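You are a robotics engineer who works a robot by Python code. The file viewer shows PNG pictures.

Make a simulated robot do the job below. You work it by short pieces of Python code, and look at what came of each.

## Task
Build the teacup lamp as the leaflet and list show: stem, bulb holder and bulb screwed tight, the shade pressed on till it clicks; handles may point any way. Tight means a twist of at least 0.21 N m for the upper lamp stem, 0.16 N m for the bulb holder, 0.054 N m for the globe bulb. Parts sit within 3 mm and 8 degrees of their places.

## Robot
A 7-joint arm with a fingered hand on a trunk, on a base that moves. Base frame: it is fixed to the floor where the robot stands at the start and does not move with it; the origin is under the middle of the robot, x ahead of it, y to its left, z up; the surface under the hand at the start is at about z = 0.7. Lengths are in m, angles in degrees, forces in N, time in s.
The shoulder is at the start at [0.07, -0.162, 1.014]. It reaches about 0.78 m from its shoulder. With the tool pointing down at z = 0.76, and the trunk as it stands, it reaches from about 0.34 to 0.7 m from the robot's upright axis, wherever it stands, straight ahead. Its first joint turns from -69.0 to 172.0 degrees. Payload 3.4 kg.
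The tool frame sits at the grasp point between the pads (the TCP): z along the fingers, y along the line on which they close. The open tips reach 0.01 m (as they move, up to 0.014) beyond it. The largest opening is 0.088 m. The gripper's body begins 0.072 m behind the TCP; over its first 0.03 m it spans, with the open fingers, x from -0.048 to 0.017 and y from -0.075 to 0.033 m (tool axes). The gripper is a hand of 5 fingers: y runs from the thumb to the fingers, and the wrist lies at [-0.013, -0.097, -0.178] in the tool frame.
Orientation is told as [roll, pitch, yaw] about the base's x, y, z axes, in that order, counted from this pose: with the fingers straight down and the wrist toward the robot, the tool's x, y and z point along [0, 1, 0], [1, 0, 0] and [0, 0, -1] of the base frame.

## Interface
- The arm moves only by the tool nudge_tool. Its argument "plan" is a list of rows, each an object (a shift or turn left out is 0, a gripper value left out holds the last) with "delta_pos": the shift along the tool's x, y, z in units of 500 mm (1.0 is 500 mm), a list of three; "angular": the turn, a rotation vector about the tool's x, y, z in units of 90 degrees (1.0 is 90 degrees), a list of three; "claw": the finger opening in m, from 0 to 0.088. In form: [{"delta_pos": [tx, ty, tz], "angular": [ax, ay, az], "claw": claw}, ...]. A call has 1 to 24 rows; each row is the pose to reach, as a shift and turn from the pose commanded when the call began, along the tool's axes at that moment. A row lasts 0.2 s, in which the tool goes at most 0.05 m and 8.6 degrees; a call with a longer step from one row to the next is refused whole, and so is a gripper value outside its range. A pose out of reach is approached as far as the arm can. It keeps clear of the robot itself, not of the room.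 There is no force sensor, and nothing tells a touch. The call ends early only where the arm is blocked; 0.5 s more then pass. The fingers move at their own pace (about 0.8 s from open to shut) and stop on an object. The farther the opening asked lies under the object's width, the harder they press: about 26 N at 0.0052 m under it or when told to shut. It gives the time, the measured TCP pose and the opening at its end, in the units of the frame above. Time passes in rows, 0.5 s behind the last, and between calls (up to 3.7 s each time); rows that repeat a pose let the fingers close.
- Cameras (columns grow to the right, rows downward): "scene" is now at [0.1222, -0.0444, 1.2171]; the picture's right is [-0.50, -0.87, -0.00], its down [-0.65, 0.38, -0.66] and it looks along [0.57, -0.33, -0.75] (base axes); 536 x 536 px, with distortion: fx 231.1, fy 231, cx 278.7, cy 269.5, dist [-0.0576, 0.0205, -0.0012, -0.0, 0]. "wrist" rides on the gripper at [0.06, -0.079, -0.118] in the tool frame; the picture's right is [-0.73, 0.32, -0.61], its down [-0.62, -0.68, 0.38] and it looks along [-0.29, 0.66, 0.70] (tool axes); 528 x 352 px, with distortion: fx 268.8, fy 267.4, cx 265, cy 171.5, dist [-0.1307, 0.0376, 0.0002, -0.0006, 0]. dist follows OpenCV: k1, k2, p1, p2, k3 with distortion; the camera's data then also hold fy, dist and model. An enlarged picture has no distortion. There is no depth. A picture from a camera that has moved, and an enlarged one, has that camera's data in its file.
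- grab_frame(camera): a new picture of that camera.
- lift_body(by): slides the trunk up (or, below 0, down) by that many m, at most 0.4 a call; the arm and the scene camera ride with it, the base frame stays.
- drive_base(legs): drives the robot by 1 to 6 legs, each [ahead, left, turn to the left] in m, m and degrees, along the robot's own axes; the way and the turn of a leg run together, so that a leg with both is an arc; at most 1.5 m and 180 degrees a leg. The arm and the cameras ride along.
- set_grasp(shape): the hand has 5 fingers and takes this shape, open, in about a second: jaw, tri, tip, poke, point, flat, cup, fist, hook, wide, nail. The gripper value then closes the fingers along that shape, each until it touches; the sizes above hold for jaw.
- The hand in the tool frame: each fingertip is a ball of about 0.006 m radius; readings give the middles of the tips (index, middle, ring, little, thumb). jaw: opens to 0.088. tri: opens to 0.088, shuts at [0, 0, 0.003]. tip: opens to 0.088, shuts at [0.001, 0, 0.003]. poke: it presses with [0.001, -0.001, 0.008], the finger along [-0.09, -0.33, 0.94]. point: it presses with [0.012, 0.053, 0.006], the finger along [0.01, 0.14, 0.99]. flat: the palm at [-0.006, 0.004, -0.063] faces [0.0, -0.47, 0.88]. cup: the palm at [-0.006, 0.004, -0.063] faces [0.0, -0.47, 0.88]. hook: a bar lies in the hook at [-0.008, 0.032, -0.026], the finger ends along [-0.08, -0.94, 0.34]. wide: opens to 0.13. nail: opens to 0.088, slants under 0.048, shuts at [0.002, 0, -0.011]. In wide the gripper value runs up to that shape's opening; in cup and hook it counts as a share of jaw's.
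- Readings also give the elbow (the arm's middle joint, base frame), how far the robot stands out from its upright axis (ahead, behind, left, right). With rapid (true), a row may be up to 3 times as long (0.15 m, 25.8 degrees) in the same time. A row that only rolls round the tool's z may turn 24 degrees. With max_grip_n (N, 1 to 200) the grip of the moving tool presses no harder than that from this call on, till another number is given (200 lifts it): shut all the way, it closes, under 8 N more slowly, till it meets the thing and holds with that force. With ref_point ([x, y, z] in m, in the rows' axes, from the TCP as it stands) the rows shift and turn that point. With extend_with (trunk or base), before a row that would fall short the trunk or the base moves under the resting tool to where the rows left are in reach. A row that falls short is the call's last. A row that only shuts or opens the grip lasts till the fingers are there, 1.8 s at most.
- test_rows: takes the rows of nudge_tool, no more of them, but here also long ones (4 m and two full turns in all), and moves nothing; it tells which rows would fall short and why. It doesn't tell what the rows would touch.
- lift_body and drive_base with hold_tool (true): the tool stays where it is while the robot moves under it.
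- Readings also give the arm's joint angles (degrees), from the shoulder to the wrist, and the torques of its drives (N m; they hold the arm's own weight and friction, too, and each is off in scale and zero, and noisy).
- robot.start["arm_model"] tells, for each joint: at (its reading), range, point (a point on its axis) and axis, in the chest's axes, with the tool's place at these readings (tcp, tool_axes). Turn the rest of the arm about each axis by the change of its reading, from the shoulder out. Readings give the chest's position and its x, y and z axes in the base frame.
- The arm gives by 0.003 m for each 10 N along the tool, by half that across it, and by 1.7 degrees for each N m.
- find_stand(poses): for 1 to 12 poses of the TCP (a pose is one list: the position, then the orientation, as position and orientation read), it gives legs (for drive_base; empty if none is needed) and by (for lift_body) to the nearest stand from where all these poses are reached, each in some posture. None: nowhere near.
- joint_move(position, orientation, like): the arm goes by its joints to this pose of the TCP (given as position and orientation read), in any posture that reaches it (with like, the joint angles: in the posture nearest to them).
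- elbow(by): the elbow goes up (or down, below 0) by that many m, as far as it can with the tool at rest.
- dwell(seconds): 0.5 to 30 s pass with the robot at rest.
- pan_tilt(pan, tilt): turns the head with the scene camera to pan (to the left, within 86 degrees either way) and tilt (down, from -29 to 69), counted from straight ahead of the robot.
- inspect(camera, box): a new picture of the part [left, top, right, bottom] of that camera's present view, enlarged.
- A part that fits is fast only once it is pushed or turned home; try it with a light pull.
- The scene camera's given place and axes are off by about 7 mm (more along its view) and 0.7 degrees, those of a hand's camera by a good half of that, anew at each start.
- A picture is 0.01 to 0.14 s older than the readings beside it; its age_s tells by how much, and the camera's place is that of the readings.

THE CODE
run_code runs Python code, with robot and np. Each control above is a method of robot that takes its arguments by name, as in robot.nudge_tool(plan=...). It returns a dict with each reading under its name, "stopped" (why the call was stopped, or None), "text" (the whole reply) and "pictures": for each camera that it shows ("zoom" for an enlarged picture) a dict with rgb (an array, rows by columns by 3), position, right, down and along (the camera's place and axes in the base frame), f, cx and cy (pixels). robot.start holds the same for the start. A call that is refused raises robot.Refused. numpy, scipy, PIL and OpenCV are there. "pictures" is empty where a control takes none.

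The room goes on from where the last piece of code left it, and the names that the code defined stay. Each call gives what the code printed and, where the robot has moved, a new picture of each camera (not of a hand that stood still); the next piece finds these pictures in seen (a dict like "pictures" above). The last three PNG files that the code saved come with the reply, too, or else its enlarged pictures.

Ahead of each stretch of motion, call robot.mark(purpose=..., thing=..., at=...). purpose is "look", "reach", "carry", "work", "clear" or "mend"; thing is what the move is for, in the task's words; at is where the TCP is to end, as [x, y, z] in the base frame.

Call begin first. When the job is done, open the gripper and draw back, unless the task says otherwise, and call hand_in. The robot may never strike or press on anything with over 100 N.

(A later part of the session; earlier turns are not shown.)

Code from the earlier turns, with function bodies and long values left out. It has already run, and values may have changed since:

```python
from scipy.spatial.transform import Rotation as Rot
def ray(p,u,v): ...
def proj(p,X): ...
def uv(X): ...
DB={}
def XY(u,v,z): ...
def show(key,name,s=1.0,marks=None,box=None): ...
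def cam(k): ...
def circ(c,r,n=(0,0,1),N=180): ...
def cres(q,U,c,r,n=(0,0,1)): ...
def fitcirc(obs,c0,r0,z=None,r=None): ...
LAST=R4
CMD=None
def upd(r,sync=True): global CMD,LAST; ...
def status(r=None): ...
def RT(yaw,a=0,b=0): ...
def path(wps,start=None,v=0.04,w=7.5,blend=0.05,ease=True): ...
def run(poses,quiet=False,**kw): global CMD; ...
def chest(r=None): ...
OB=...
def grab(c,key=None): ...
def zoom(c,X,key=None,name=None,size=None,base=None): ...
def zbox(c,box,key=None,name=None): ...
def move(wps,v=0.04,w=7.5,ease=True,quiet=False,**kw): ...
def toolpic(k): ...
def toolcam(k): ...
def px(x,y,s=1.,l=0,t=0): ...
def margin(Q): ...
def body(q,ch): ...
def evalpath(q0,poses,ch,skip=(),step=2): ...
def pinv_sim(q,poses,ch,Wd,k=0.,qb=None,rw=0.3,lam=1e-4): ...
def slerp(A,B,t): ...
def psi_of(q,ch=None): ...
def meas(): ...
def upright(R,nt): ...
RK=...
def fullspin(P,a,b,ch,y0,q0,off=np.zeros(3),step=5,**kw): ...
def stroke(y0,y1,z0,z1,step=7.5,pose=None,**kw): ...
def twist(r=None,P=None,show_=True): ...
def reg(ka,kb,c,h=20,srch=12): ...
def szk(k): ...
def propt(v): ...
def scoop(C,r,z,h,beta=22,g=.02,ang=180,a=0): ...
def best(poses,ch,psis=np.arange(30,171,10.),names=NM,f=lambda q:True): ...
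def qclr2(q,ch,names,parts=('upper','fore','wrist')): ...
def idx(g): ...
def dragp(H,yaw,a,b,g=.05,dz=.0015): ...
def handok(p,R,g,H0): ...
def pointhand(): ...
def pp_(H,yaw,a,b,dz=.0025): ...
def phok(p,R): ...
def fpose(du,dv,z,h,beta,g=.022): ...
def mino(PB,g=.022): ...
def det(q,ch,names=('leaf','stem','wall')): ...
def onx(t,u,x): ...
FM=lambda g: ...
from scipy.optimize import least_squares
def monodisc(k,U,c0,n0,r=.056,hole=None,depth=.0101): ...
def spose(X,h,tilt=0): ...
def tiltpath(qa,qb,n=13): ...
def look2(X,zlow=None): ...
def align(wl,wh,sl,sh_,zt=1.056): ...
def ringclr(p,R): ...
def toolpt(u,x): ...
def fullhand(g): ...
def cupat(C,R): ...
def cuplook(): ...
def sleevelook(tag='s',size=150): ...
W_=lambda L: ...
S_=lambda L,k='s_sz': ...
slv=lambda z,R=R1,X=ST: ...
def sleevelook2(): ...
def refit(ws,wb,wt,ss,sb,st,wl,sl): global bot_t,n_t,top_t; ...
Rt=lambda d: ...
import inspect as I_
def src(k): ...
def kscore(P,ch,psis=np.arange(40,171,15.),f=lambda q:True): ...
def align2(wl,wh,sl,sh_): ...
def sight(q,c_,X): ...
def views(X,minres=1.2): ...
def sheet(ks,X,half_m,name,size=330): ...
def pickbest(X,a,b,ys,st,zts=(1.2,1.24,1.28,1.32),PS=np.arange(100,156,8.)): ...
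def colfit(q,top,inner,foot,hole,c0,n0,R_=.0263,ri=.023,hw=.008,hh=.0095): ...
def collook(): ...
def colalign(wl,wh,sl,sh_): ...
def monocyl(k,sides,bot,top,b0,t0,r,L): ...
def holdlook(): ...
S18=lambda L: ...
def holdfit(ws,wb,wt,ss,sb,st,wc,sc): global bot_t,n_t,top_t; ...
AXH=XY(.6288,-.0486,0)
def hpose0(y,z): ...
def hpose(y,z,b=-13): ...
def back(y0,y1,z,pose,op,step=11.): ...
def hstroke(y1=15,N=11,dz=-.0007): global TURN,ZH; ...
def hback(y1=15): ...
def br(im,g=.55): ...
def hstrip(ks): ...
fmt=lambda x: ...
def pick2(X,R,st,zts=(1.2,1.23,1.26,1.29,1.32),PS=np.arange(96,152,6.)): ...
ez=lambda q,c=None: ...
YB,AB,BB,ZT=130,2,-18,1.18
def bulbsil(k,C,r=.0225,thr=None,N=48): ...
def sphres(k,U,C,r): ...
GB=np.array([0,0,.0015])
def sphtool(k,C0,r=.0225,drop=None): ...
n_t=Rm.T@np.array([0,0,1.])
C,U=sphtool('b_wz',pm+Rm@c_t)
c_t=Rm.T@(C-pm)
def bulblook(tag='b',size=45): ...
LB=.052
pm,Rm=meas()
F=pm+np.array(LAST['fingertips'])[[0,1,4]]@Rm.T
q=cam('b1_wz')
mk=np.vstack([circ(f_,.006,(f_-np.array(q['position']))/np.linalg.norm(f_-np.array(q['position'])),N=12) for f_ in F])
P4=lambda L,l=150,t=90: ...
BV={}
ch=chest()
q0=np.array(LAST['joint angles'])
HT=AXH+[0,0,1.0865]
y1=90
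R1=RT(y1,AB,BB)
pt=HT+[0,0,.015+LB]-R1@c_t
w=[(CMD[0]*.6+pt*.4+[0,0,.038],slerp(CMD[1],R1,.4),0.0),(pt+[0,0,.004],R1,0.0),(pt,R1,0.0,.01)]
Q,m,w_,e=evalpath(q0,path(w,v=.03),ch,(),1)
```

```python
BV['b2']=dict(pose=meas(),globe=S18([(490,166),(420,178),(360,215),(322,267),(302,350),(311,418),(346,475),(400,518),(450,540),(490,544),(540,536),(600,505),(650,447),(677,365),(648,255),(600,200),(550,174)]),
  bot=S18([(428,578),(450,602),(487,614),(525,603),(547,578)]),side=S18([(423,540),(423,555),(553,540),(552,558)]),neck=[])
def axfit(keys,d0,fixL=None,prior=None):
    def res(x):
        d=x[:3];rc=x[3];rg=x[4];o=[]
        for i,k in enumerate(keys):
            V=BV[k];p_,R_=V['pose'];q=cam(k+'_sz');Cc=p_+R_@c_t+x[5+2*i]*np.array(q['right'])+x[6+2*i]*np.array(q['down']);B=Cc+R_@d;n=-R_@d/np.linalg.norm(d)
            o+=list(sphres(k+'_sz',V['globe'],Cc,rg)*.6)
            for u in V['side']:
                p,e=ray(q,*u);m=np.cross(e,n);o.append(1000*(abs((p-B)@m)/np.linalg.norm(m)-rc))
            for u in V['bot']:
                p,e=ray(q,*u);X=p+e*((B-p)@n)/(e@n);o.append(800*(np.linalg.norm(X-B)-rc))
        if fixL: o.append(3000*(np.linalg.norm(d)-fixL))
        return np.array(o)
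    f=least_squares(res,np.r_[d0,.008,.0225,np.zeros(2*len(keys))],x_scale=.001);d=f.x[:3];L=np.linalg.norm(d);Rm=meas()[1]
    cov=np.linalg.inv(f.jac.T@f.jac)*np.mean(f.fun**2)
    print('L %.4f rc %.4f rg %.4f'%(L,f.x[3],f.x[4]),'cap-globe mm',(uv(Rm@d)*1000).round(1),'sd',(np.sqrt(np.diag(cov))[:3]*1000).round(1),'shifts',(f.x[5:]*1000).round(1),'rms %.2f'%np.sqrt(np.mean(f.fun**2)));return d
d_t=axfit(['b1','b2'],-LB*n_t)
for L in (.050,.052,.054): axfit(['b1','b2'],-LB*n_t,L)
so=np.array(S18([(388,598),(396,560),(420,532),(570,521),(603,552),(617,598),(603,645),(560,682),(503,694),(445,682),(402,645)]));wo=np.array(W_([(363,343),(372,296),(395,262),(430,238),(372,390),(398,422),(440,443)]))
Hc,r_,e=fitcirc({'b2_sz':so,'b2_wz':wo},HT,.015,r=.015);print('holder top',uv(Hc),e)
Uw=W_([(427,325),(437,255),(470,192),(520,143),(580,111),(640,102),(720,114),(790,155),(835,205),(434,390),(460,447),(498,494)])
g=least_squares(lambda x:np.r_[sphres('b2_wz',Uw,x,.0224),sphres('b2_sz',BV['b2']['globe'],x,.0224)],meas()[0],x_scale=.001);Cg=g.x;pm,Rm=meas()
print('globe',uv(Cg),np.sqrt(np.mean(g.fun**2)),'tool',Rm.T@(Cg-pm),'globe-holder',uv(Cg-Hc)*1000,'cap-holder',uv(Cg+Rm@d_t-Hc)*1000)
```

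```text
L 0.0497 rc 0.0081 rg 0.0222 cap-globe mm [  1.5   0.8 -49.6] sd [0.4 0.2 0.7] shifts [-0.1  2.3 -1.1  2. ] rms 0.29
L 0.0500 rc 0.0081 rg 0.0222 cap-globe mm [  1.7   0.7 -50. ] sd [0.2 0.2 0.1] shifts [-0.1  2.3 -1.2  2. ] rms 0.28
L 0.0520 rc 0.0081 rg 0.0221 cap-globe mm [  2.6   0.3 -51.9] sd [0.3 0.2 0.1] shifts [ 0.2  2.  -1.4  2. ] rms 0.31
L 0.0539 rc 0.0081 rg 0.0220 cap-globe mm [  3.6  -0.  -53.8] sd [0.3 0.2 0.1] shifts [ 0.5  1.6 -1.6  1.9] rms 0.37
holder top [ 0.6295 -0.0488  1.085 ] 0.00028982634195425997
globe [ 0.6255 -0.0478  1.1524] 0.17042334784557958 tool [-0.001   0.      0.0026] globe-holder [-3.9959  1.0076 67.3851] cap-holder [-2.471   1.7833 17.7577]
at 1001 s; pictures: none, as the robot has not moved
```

```python
d_t=axfit(['b1','b2'],-LB*n_t,.0508);LB=np.linalg.norm(d_t);n_t=-d_t/LB;c_t=Rm.T@(Cg-pm)
R2=upright(CMD[1],n_t);print(np.degrees(Rot.from_matrix(R2@CMD[1].T).as_rotvec()))
tgt=Hc+[0,0,LB+.004]-R2@c_t;print(uv(tgt-CMD[0])*1000,uv(tgt-pm)*1000)
tgt=tgt+XY(.0015,-.0004,0)   # half of the arm's present lag
move([(tgt+[0,0,.006],R2,0.0,.005),(tgt,R2,0.0,.004)]);bulblook('b3')
```

```text
L 0.0508 rc 0.0081 rg 0.0222 cap-globe mm [  2.1   0.6 -50.7] sd [0.2 0.2 0.1] shifts [ 0.   2.2 -1.3  2. ] rms 0.29
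[0.3302 2.5681 0.    ]
[  0.7335  -1.3173 -10.8892] [  4.1004  -0.9787 -12.5777]
t 1002.0 stop None pos [ 0.5764 -0.2538  1.1437] uv [ 0.6279 -0.049   1.1437] ori [4.7, 18.4, 71.6] grip 0.0343 tri
  q [98.1, 65.3, -123.1, 119.0, 87.6, -48.0, -8.5] tq [7.7, -0.83, 4.49, 0.35, 0.17, 0.23, -0.07] elbow uv [ 0.6033 -0.3151  1.4518] base [0.1698, -0.1127, 10.4] chest z 1.4487
  meas-cmd mm [-2.3  0.2  1.4] deg [ 0.12 -0.01  0.05]
centre [ 0.6287 -0.0498  1.1411] cap [ 0.6287 -0.0497  1.0904] [[0.0075, 0.0228, 0.0043], [-0.0081, 0.023, 0.004], [0.0007, -0.0274, 0.0027]]
at 1002 s; pictures: scene, wrist, a.png, b.png
```

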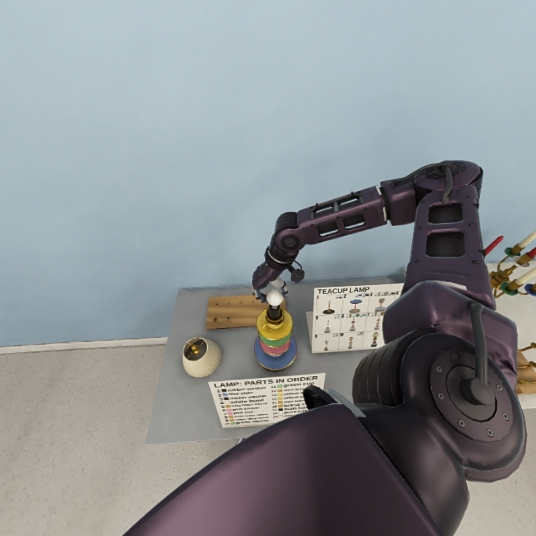

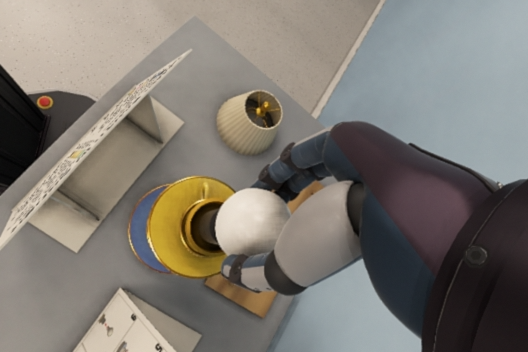

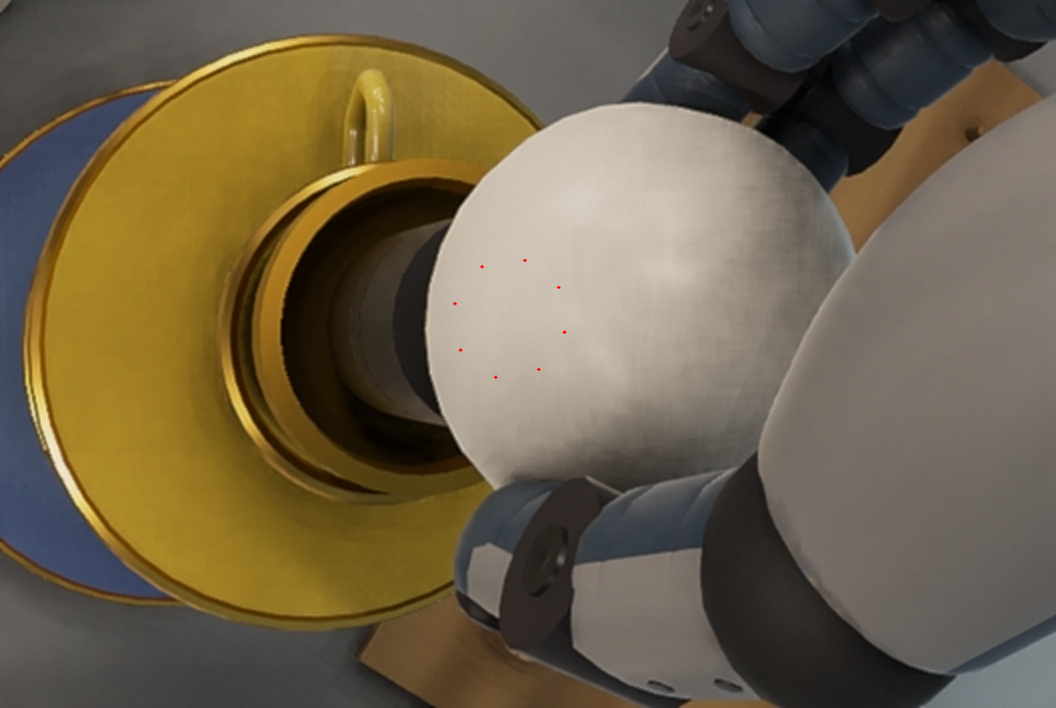

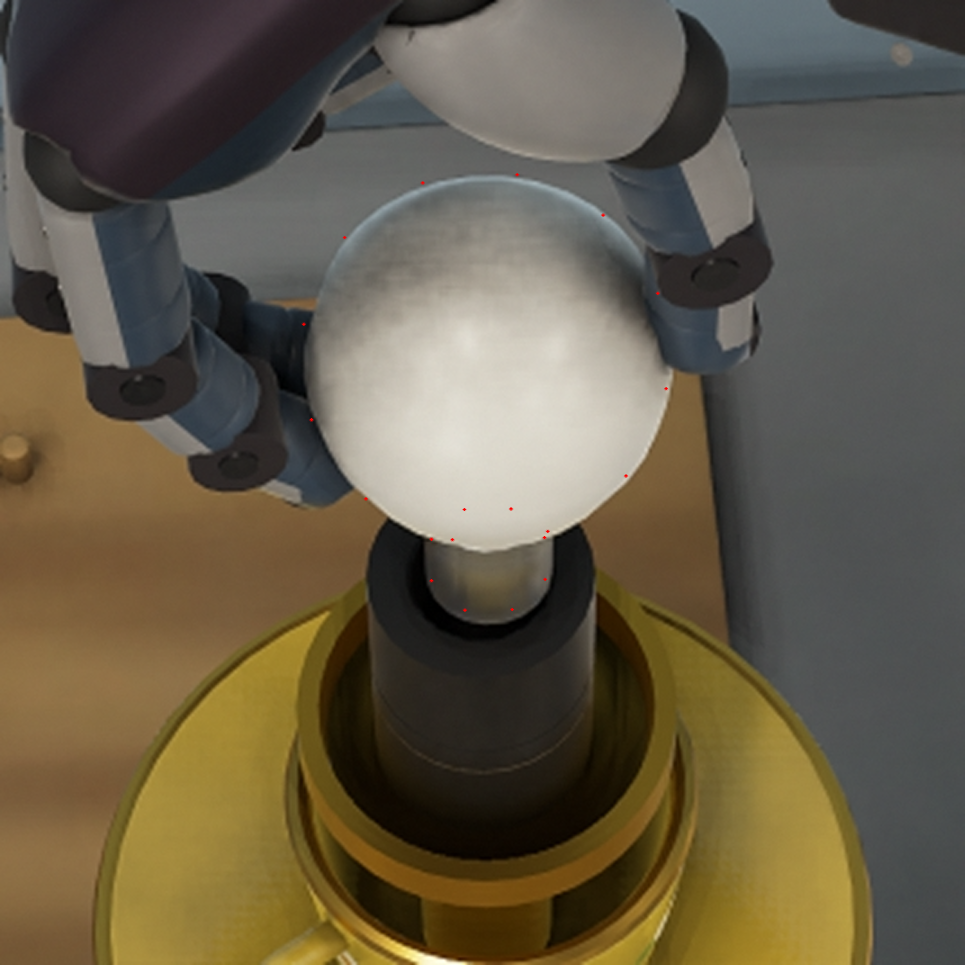

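```python
def bulbfit(k,globe,bot,side,so,sc,wg,wo,wc):
    pm,Rm=meas();BV[k]=dict(pose=(pm,Rm),globe=S18(globe),bot=S18(bot),side=S18(side))
    def f(x):
        return np.r_[cres(cam(k+'_sz'),np.array(S18(so)),x[:3],.015),cres(cam(k+'_wz'),np.array(W_(wo)),x[:3],.015) if wo else [],cres(cam(k+'_sz'),np.array(S18(sc)),np.r_[x[3:5],x[2]-.036],.0263),cres(cam(k+'_wz'),np.array(W_(wc)),np.r_[x[3:5],x[2]-.036],.0263)]
    s=least_squares(f,np.r_[HT,HT[:2]],x_scale=.001);Hc=s.x[:3];print('holder top',uv(Hc),'collar-holder',(uv(np.r_[s.x[3:5],Hc[2]]-Hc)*1000).round(1),'rms %.2f'%(1000*np.sqrt(np.mean(s.fun**2))))
    g=least_squares(lambda x:np.r_[sphres(k+'_wz',W_(wg),x,.0224),sphres(k+'_sz',BV[k]['globe'],x,.0223)],pm,x_scale=.001);Cg=g.x
    print('globe-holder',(uv(Cg-Hc)*1000).round(1),'rms %.2f'%np.sqrt(np.mean(g.fun**2)),'tool',(Rm.T@(Cg-pm)).round(4))
    if bot:
        q=cam(k+'_sz')
        def h(x):
            B=np.r_[x,Cg[2]-LB];n=(Cg-B)/np.linalg.norm(Cg-B);o=[]
            for u in BV[k]['side']:
                p,e=ray(q,*u);m=np.cross(e,n);o.append(abs((p-B)@m)/np.linalg.norm(m)-.0081)
            for u in BV[k]['bot']:
                p,e=ray(q,*u);X=p+e*((B-p)@n)/(e@n);o.append(np.linalg.norm(X-B)-.0081)
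            return np.array(o)*1000
        B=np.r_[least_squares(h,Cg[:2],x_scale=.001).x,Cg[2]-LB];print('cap-holder',(uv(B-Hc)*1000).round(1))
    return Hc,Cg
WG=[(425,320),(435,250),(470,190),(520,142),(580,111),(640,102),(720,114),(790,155),(835,205),(433,385),(458,443),(495,489)]
Hc,Cg=bulbfit('b3',[(490,176),(420,188),(362,225),(325,275),(306,360),(315,425),(350,484),(400,525),(450,546),(490,551),(540,543),(600,511),(648,455),(673,375),(645,265),(600,212),(550,185)],
 [(431,592),(454,614),(489,624),(524,614),(547,590)],[(425,548),(425,568),(553,548),(552,568)],
 [(367,580),(373,546),(389,521),(578,526),(591,552),(596,580),(582,625),(540,661),(481,673),(424,661),(381,625)],
 [(298,720),(308,660),(335,610),(650,620),(671,675),(676,720),(660,785),(620,840),(560,873),(488,884),(415,872),(350,835),(312,780)],WG,
 [(393,325),(401,280),(420,247),(448,225),(401,368),(420,398),(440,414)],
 [(253,330),(268,260),(310,198),(365,167),(420,158),(480,169),(268,400),(310,460),(365,489),(420,495),(475,481)])
axfit(['b1','b2','b3'],d_t)
show('b3_sz','a.png',4,marks=np.vstack([BV['b3'][k_] for k_ in ('globe','bot','side')]),box=[150,250,400,510])
```

```text
holder top [ 0.629  -0.0492  1.0854] collar-holder [-1.1 -0.7  0. ] rms 0.52
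globe-holder [-1.4 -1.4 56.1] rms 0.40 tool [ 0.0001 -0.0008  0.0025]
cap-holder [-2.  -0.6  5.4]
L 0.0494 rc 0.0082 rg 0.0224 cap-globe mm [ -0.9   0.5 -49.4] sd [0.4 0.2 0.5] shifts [ 0.6 -0.1  0.   0.4  0.5  0.8] rms 0.26
at 1002 s; pictures: a.png
```

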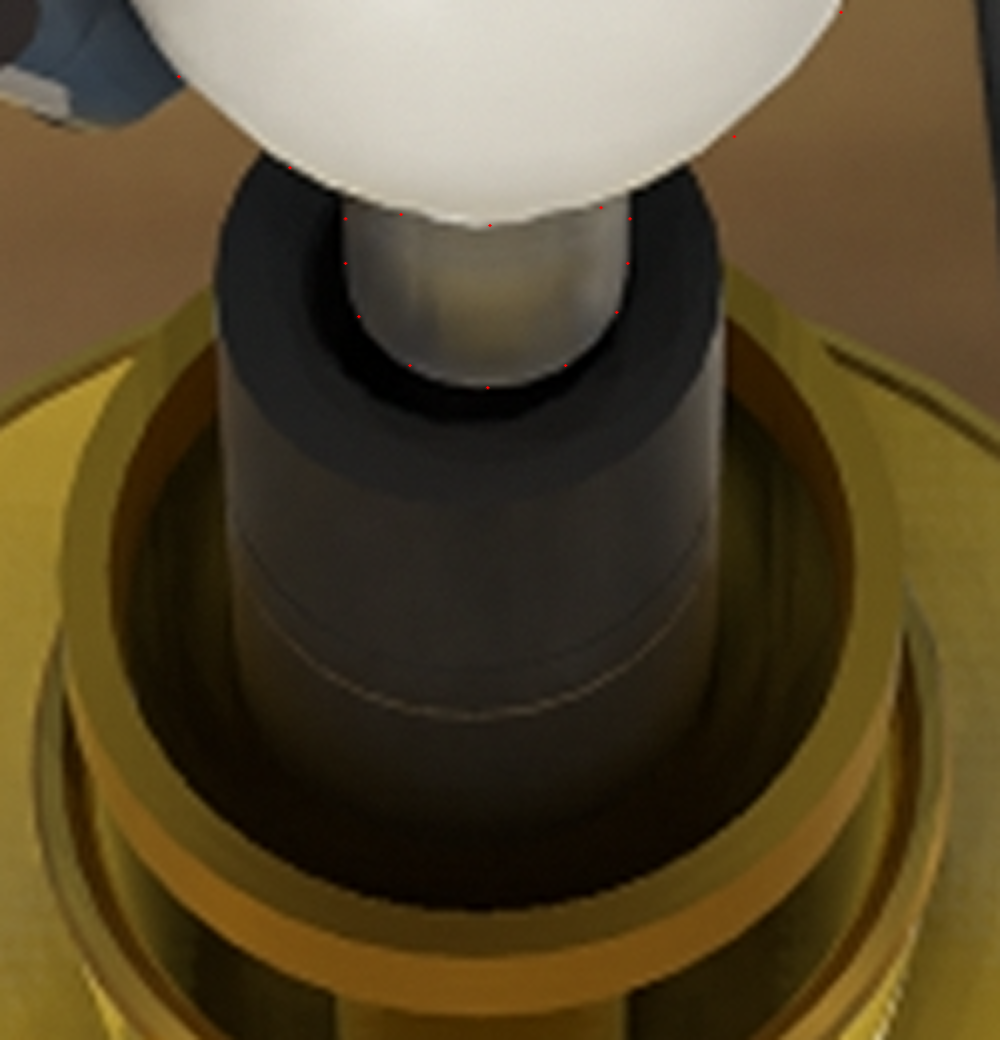

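```python
p_=CMD[0]+XY(.0014,.0009,0);R_=CMD[1]
run([(p_+[0,0,-dz_],R_,0.0) for dz_ in (.0005,.002,.0035)]);bulblook('b4');twist()
show('b4_sz','b.png',4,box=[150,230,400,490])
```

```text
t 1003.0 stop None pos [ 0.5788 -0.2548  1.1424] uv [ 0.6305 -0.0492  1.1424] ori [4.6, 18.3, 71.7] grip 0.0341 tri
  q [97.6, 65.2, -123.1, 118.4, 87.7, -47.6, -9.0] tq [7.81, -0.53, 4.11, 0.49, 0.09, 0.3, -0.08] elbow uv [ 0.6025 -0.3161  1.4512] base [0.1698, -0.1127, 10.4] chest z 1.4487
  meas-cmd mm [-1.5 -1.2  3.6] deg [ 0.19 -0.13  0.19]
centre [ 0.6313 -0.05    1.1398] cap [ 0.6314 -0.0498  1.0891] [[0.0075, 0.0228, 0.0043], [-0.0081, 0.023, 0.004], [0.0004, -0.0271, 0.0025]]
   net tq [-0.01  0.05 -0.08] side force [ 0.1 -0.3] clockwise twist -0.09 +- 0.05
at 1003 s; pictures: scene, wrist, a.png, b.png
```

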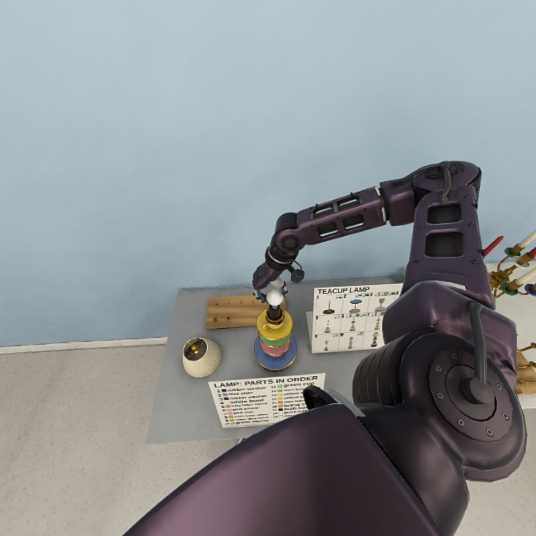

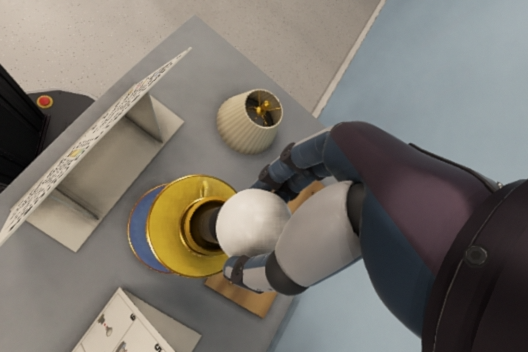

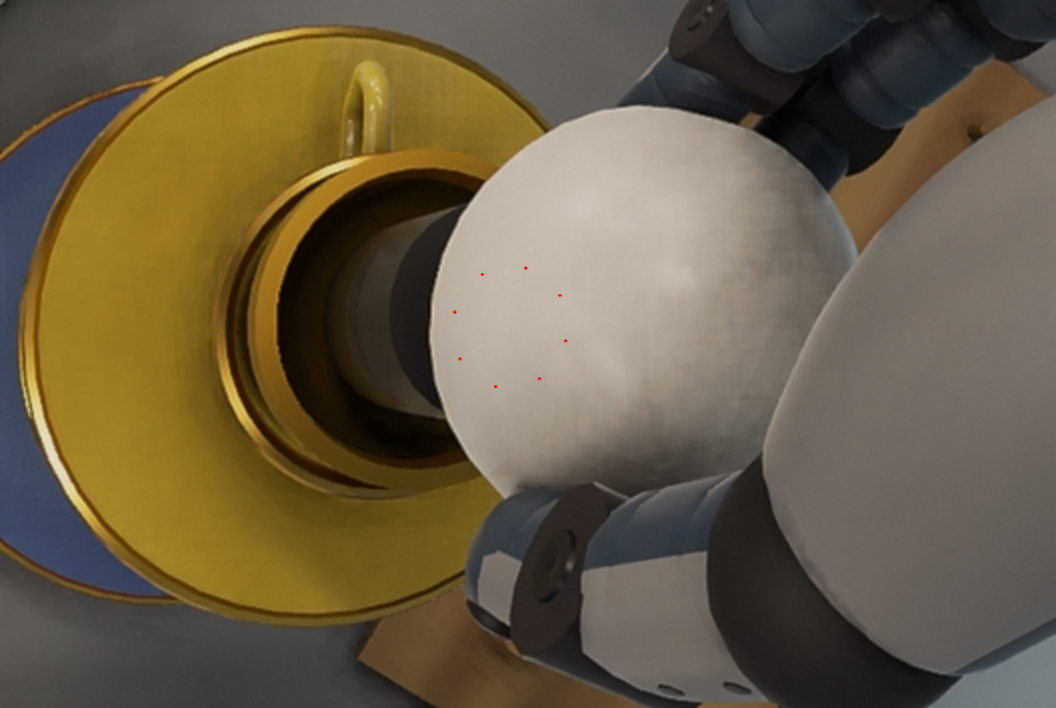

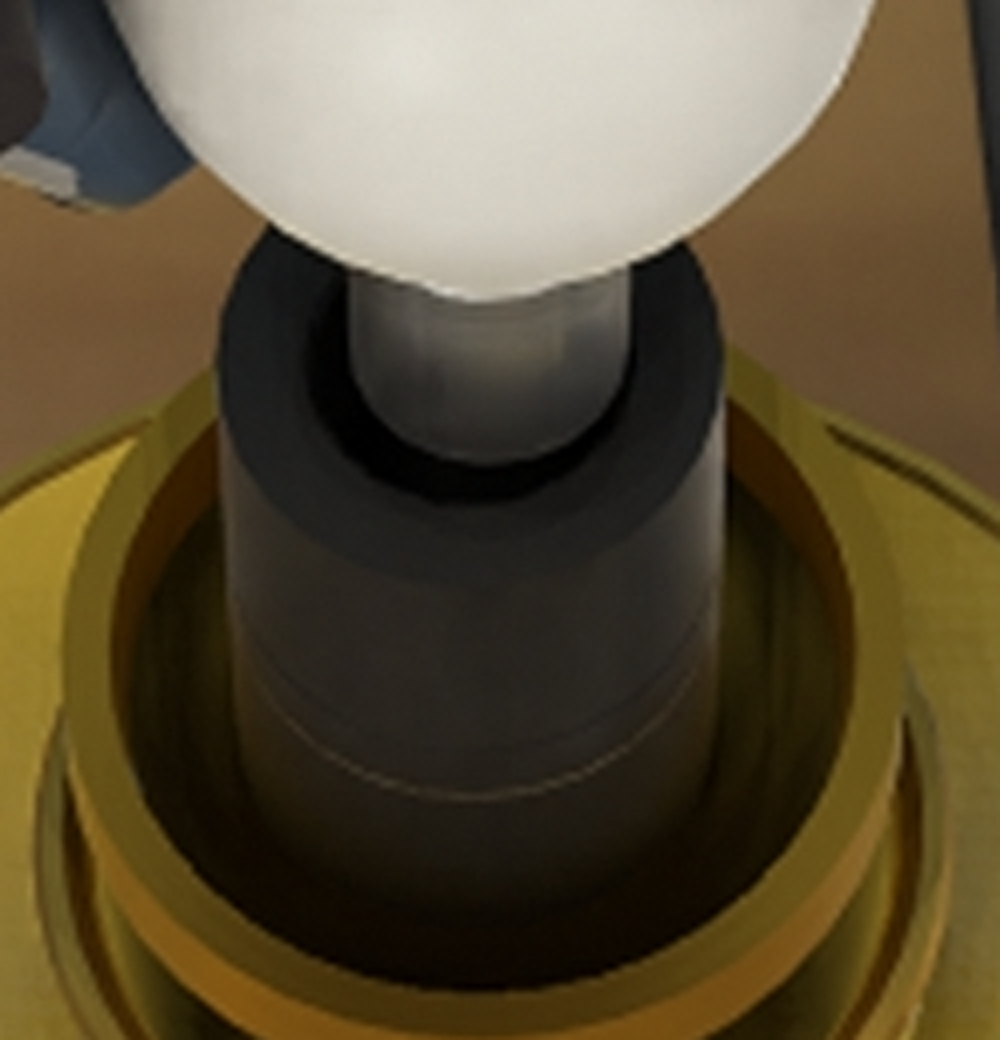

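```python
p_=CMD[0]+XY(-.0002,.0013,0);R_=CMD[1]
run([(p_+[0,0,-dz_],R_,0.0) for dz_ in (.0003,.0012,.003,.005)]);bulblook('b5');twist()
show('b5_sz','b.png',4,box=[150,200,400,460])
```

```text
t 1004.1 stop None pos [ 0.5782 -0.2532  1.1353] uv [ 0.6294 -0.0479  1.1353] ori [4.6, 18.3, 71.5] grip 0.0341 tri
  q [96.6, 64.5, -123.1, 117.6, 87.2, -46.8, -8.8] tq [7.63, -1.38, 4.28, 1.06, 0.07, 0.3, 0.04] elbow uv [ 0.6047 -0.3107  1.4487] base [0.1698, -0.1127, 10.4] chest z 1.4487
  meas-cmd mm [-2.4 -0.9  1.5] deg [ 0.19 -0.13 -0.01]
centre [ 0.6302 -0.0487  1.1327] cap [ 0.6303 -0.0485  1.082 ] [[0.0075, 0.0228, 0.0043], [-0.0081, 0.023, 0.004], [0.0004, -0.0271, 0.0025]]
   net tq [-0.03  0.05  0.04] side force [0.4 0.1] clockwise twist 0.05 +- 0.05
at 1004 s; pictures: scene, wrist, a.png, b.png
```

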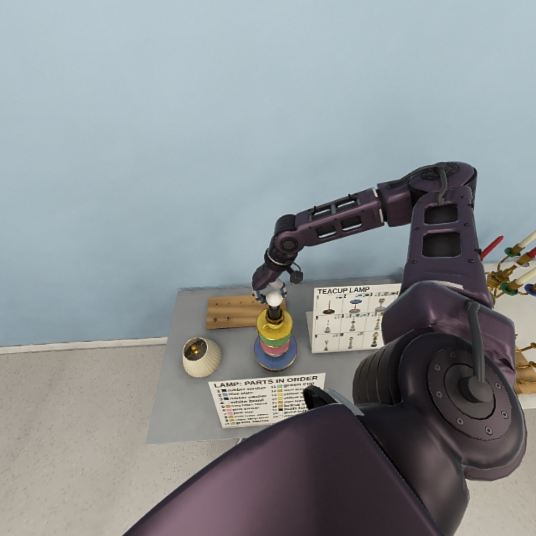

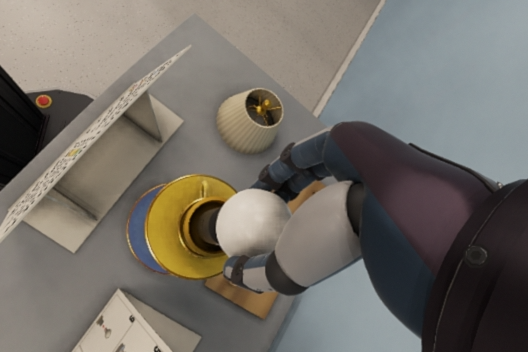

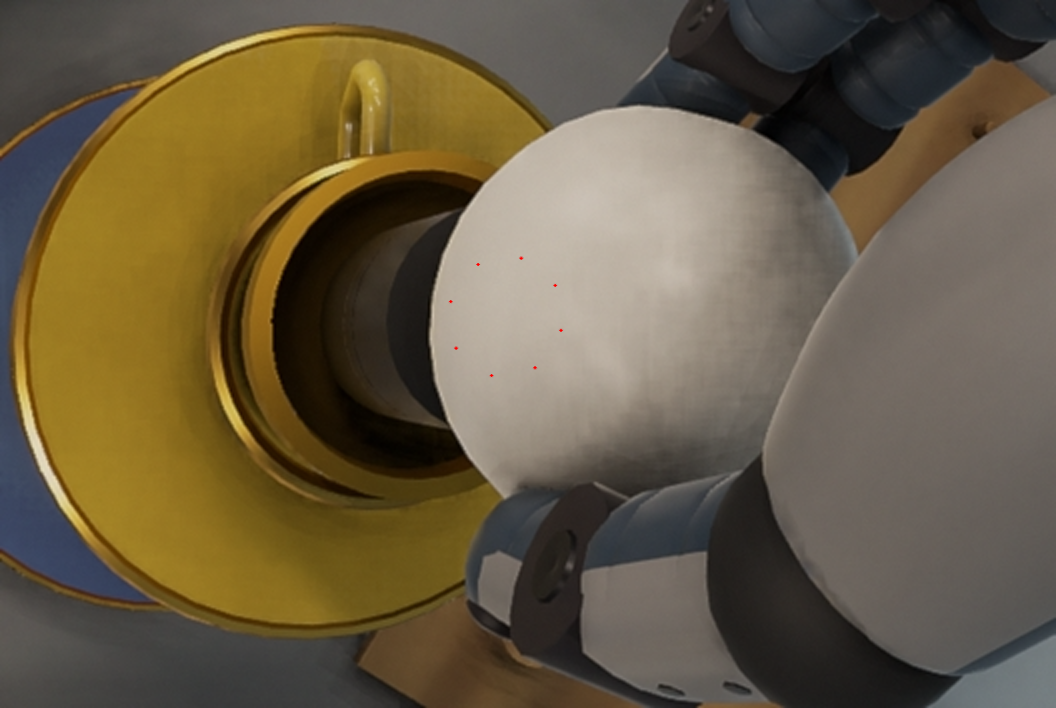

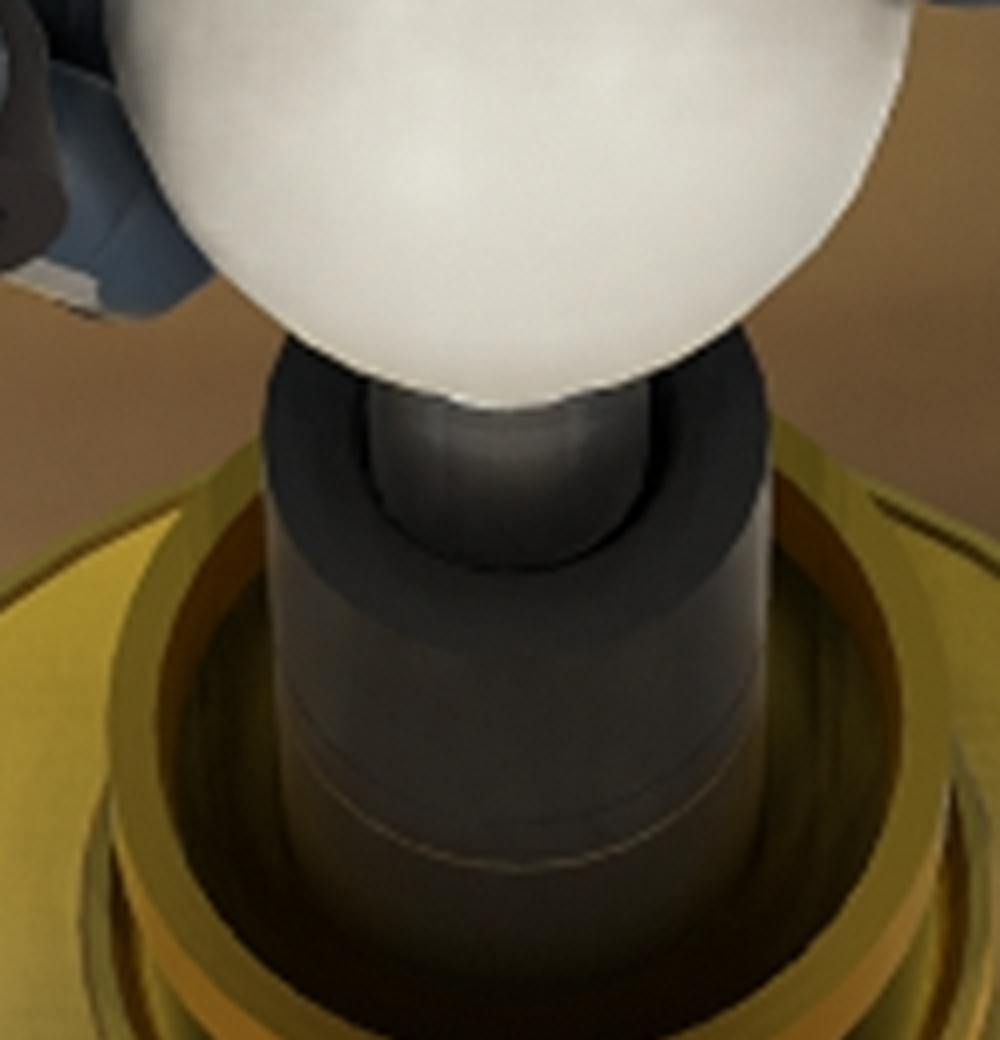

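```python
def globetool(k):
    pm,Rm=meas();U=bulbsil(k+'_wz',pm+Rm@c_t,N=72);DB['_t']=DB[k+'_wz'];q=toolcam(k+'_wz')
    def f(x):
        o=[]
        for u in U:
            p,d=ray(q,*u);o.append(np.linalg.norm(np.cross(x-p,d/np.linalg.norm(d)))-.0225)
        return np.array(o)*1000
    g=least_squares(f,c_t,x_scale=.001,loss='cauchy',f_scale=.2);return proj(q,g.x).round(1),(g.x*1000).round(1)
print(globetool('b5'))
p_=CMD[0]+XY(0,-.0002,0);R_=CMD[1]
run([(p_+[0,0,-dz_],R_,0.0) for dz_ in (.001,.003,.005)]);bulblook('b6');twist();print(globetool('b6'))
show('b6_sz','b.png',4,box=[150,200,400,460])
```

```text
(array([325.6, 161.5]), array([ 0.2, -1.4,  0.8]))
t 1005.1 stop None pos [ 0.5779 -0.2532  1.1286] uv [ 0.6291 -0.048   1.1286] ori [4.6, 18.3, 71.7] grip 0.0335 tri
  q [95.7, 64.1, -123.3, 117.4, 86.2, -46.1, -8.3] tq [8.64, -1.08, 4.74, 0.55, -0.07, 0.56, 0.02] elbow uv [ 0.6046 -0.3112  1.4434] base [0.1697, -0.1127, 10.4] chest z 1.4486
  meas-cmd mm [-2.6 -0.7 -0.2] deg [ 0.19 -0.13  0.19]
centre [ 0.6299 -0.0487  1.126 ] cap [ 0.63   -0.0486  1.0753] [[0.0075, 0.0228, 0.0043], [-0.0081, 0.023, 0.004], [0.0004, -0.0271, 0.0025]]
   net tq [-0.17  0.31  0.02] side force [ 1.9 -0.2] clockwise twist 0.05 +- 0.05
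(array([323.1, 160.2]), array([ 0.6, -1.3,  1.2]))
at 1005 s; pictures: scene, wrist, a.png, b.png
```

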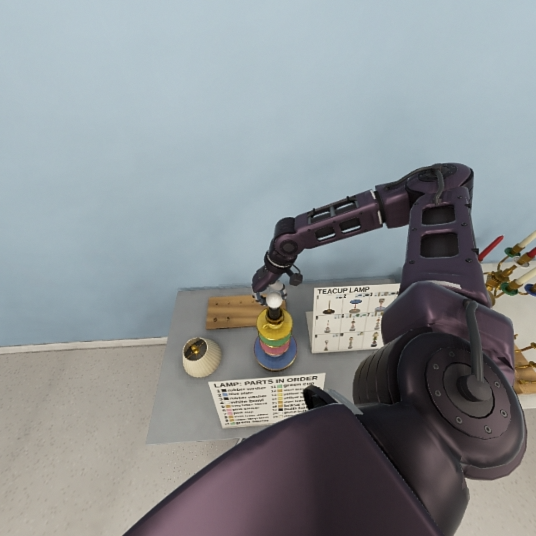

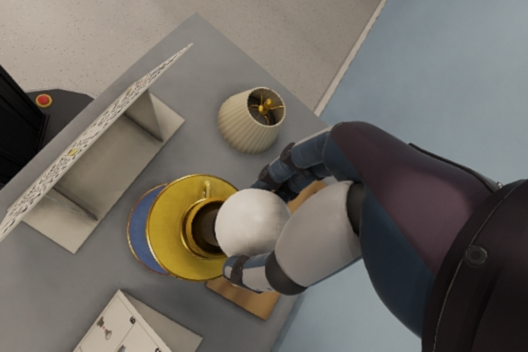

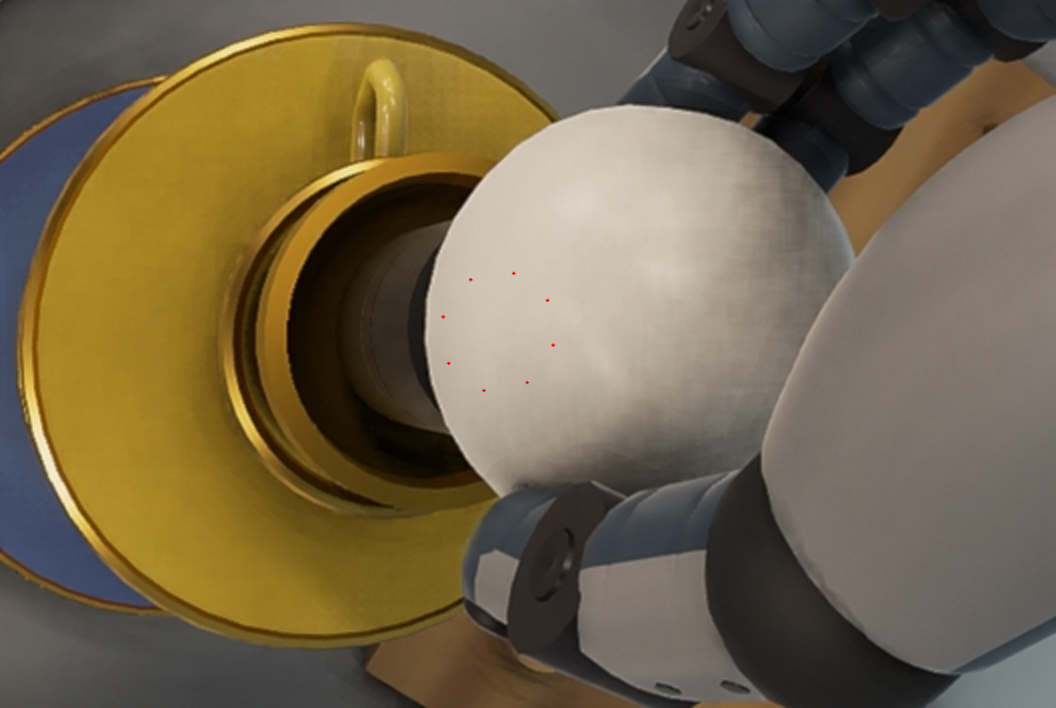

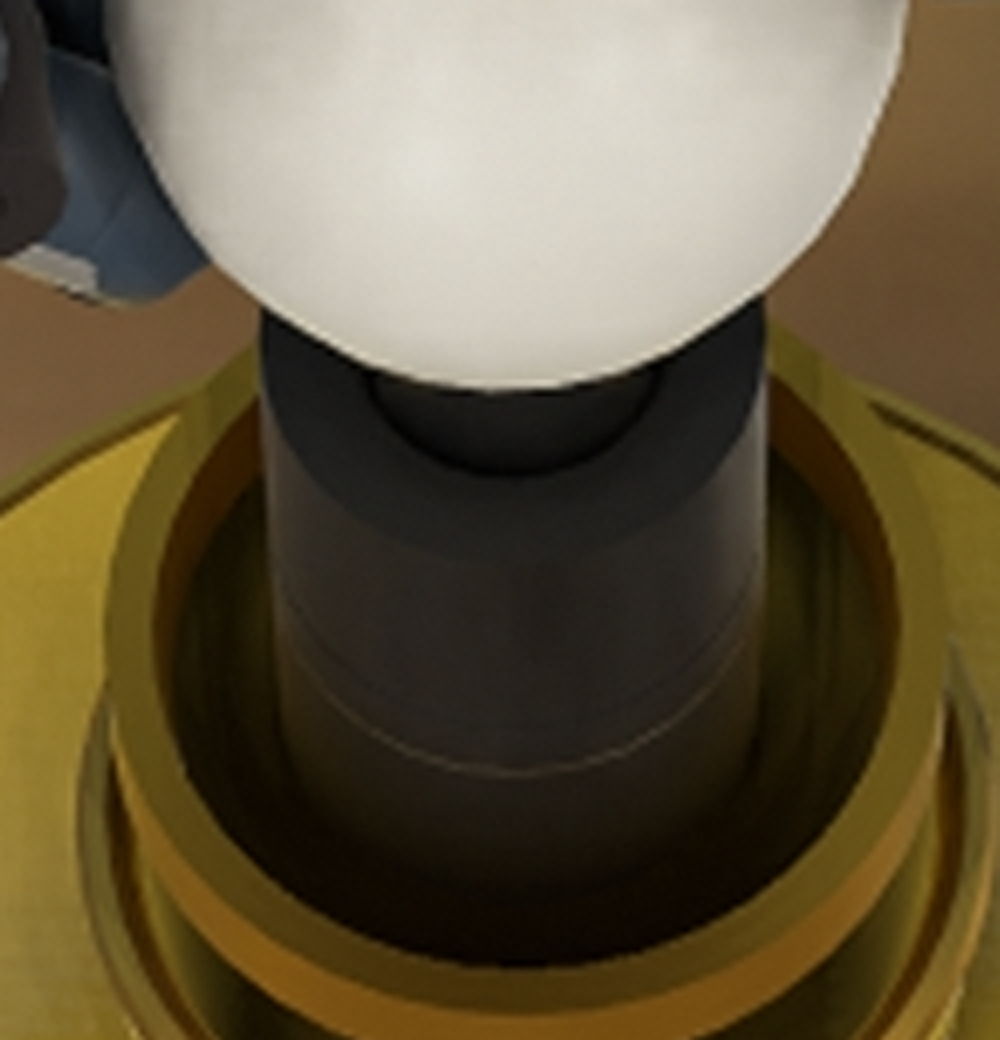

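```python
p_=CMD[0].copy();R_=CMD[1]
run([(p_+[0,0,-dz_],R_,0.0) for dz_ in (.001,.002,.003)]);bulblook('b7');twist();print(globetool('b7'))
show('b7_sz','b.png',4,box=[150,200,400,460])
```

```text
t 1005.8 stop None pos [ 0.579  -0.2524  1.1281] uv [ 0.6299 -0.0468  1.1281] ori [4.6, 18.3, 71.5] grip 0.0338 tri
  q [95.4, 64.0, -123.2, 117.0, 86.3, -45.9, -8.6] tq [7.57, -1.16, 4.09, -0.28, -0.4, 0.56, -0.12] elbow uv [ 0.6046 -0.3112  1.4434] base [0.1697, -0.1127, 10.4] chest z 1.4475
  meas-cmd mm [-1.5  0.1  2.3] deg [ 0.19 -0.13 -0.01]
centre [ 0.6307 -0.0476  1.1255] cap [ 0.6308 -0.0474  1.0748] [[0.0071, 0.0219, 0.0035], [-0.008, 0.0222, 0.004], [0.0008, -0.0273, 0.0031]]
   net tq [-0.5   0.31 -0.12] side force [3.1 1. ] clockwise twist -0.04 +- 0.05
(array([323.2, 159.1]), array([ 1.2, -1.6,  0.3]))
at 1006 s; pictures: scene, wrist, a.png, b.png
```

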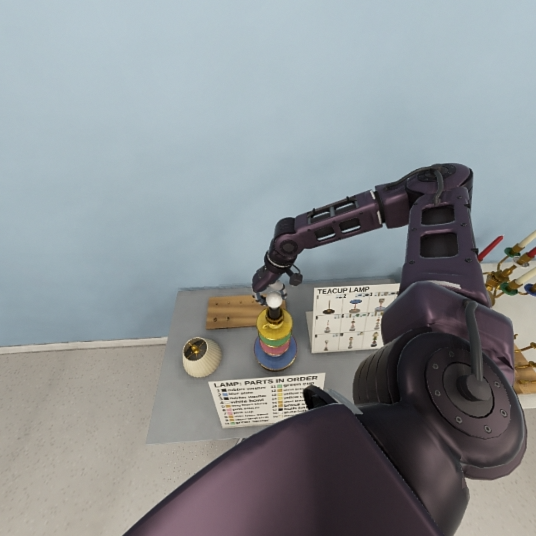

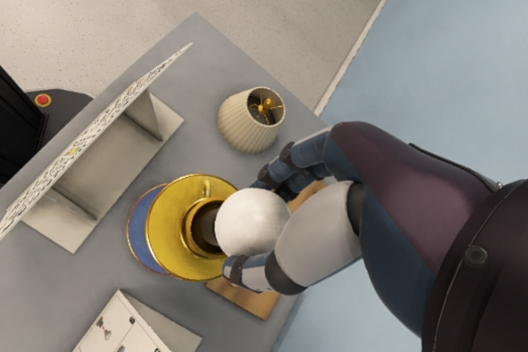

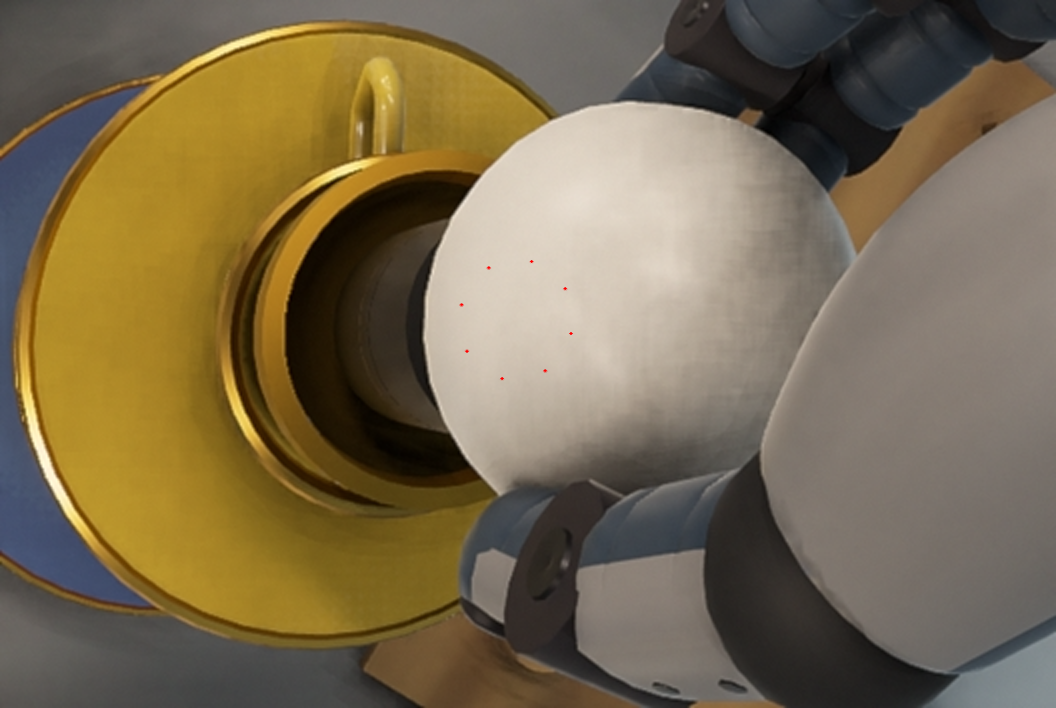

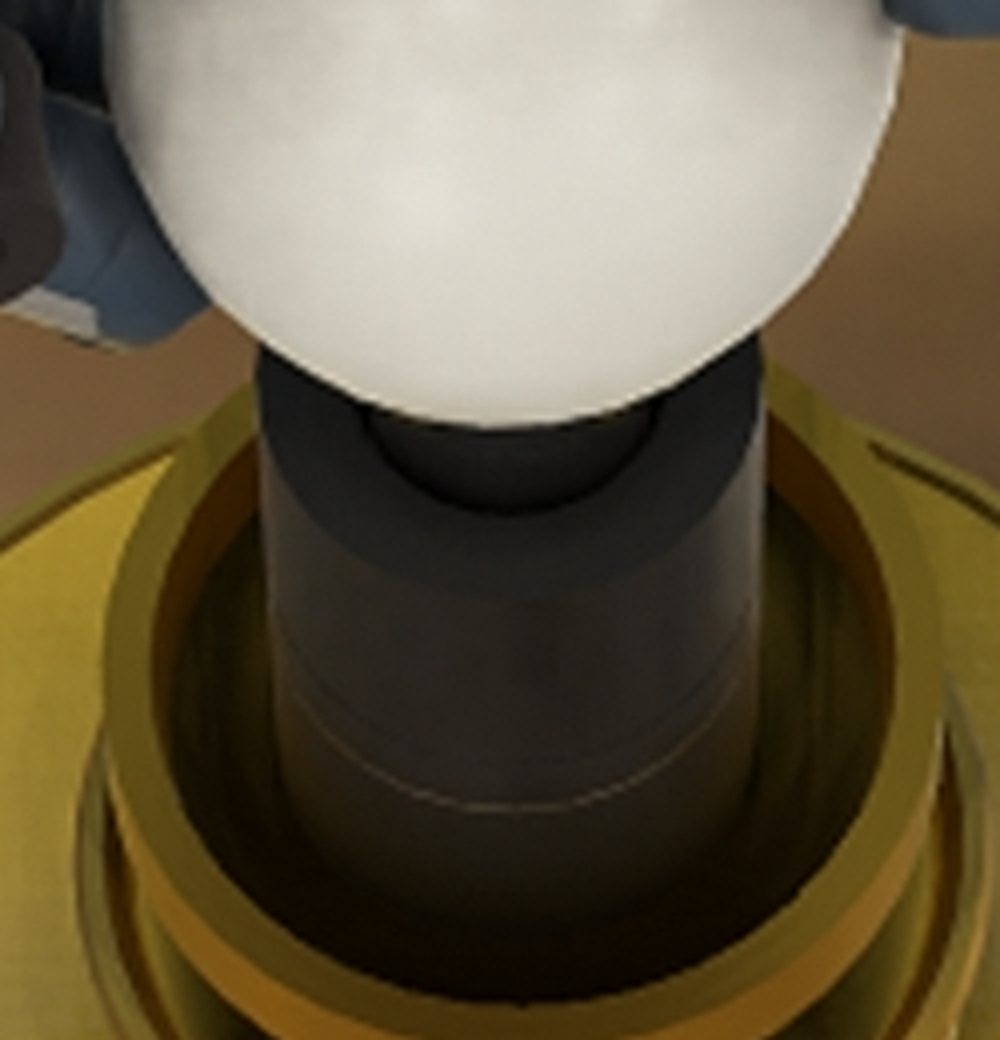

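```python
AXB=XY(.6292,-.0485,0);GC=np.array([.0003,-.0012,.002]);Rnow=CMD[1].copy();pm,Rm=meas()
ynow=np.degrees(np.arctan2(*uv(Rnow[:,1])[1::-1]));z0=(CMD[0]+Rnow@GC)[2];print(ynow,z0,uv(pm+Rm@GC),uv(CMD[0]+Rnow@GC))
def bpose0(y,z): R=Rot.from_euler('z',y-ynow,degrees=True).as_matrix()@Rnow;return AXB+[0,0,z]-R@GC,R
ch=chest();q0=np.array(LAST['joint angles']);ys=np.arange(ynow,-10,-5)
Q=pinv_sim(q0,[bpose0(y,z0) for y in ys],ch,None)
for y,q in list(zip(ys,Q))[::2]: print(round(y),q.round(),round(margin([q])),round(body(q,ch),3),round(qclr2(q,ch,('list','leaf','wall')),3))
yend=min(y for y,q in zip(ys,Q) if margin([q])>=8 and y>=5);print(yend)
robot.mark(purpose='work',thing='globe bulb',at=[float(x) for x in AXB+[0,0,z0-.006]])
stroke(ynow,yend,z0+.0005,z0,pose=bpose0);twist();BT=ynow-yend
bulblook('b8');print(globetool('b8'));show('b8_sz','b.png',1.8)
```

```text
90.83712435635832 1.1243364358281767 [ 0.6294 -0.0486  1.1266] [ 0.6309 -0.0482  1.1243]
91 [  95.   64. -123.  116.   87.  -46.   -9.] 24 0.216 0.279
81 [  95.   65. -123.  118.   81.  -45.    4.] 24 0.209 0.285
71 [  94.   66. -123.  120.   75.  -45.   18.] 24 0.204 0.292
61 [  94.   67. -122.  122.   69.  -47.   32.] 22 0.201 0.293
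51 [  92.   68. -121.  123.   63.  -49.   46.] 21 0.2 0.294
41 [  91.   68. -120.  125.   58.  -52.   59.] 19 0.202 0.295
31 [  90.   68. -119.  126.   54.  -56.   72.] 18 0.206 0.296
21 [  88.   68. -118.  128.   52.  -60.   84.] 16 0.212 0.297
11 [  87.   67. -116.  129.   50.  -64.   95.] 15 0.217 0.299
1 [  86.   66. -115.  130.   49.  -69.  106.] 12 0.211 0.298
-9 [  85.   65. -114.  130.   49.  -73.  117.] 8 0.207 0.297
5.837124356358316
yaw 5.837124356358316 err mm [-2.2 -1.5  1.6] tq [-0.18 -0.38 -0.03] [-0.36  0.33 -0.94] grip 0.035 q [  87.   67. -116.  130.   49.  -67.  102.]
   net tq [ 0.07 -0.42 -0.03] side force [1.6 1.2] clockwise twist 0.03 +- 0.04
centre [ 0.6281 -0.0512  1.1248] cap [ 0.6284 -0.0511  1.0741] [[0.0082, 0.0228, 0.0043], [-0.0082, 0.0215, 0.0032], [0.0001, -0.0271, 0.003]]
(array([325. , 158.1]), array([ 1.1, -1.4, -0. ]))
at 1009 s; pictures: scene, wrist, a.png, b.png
```

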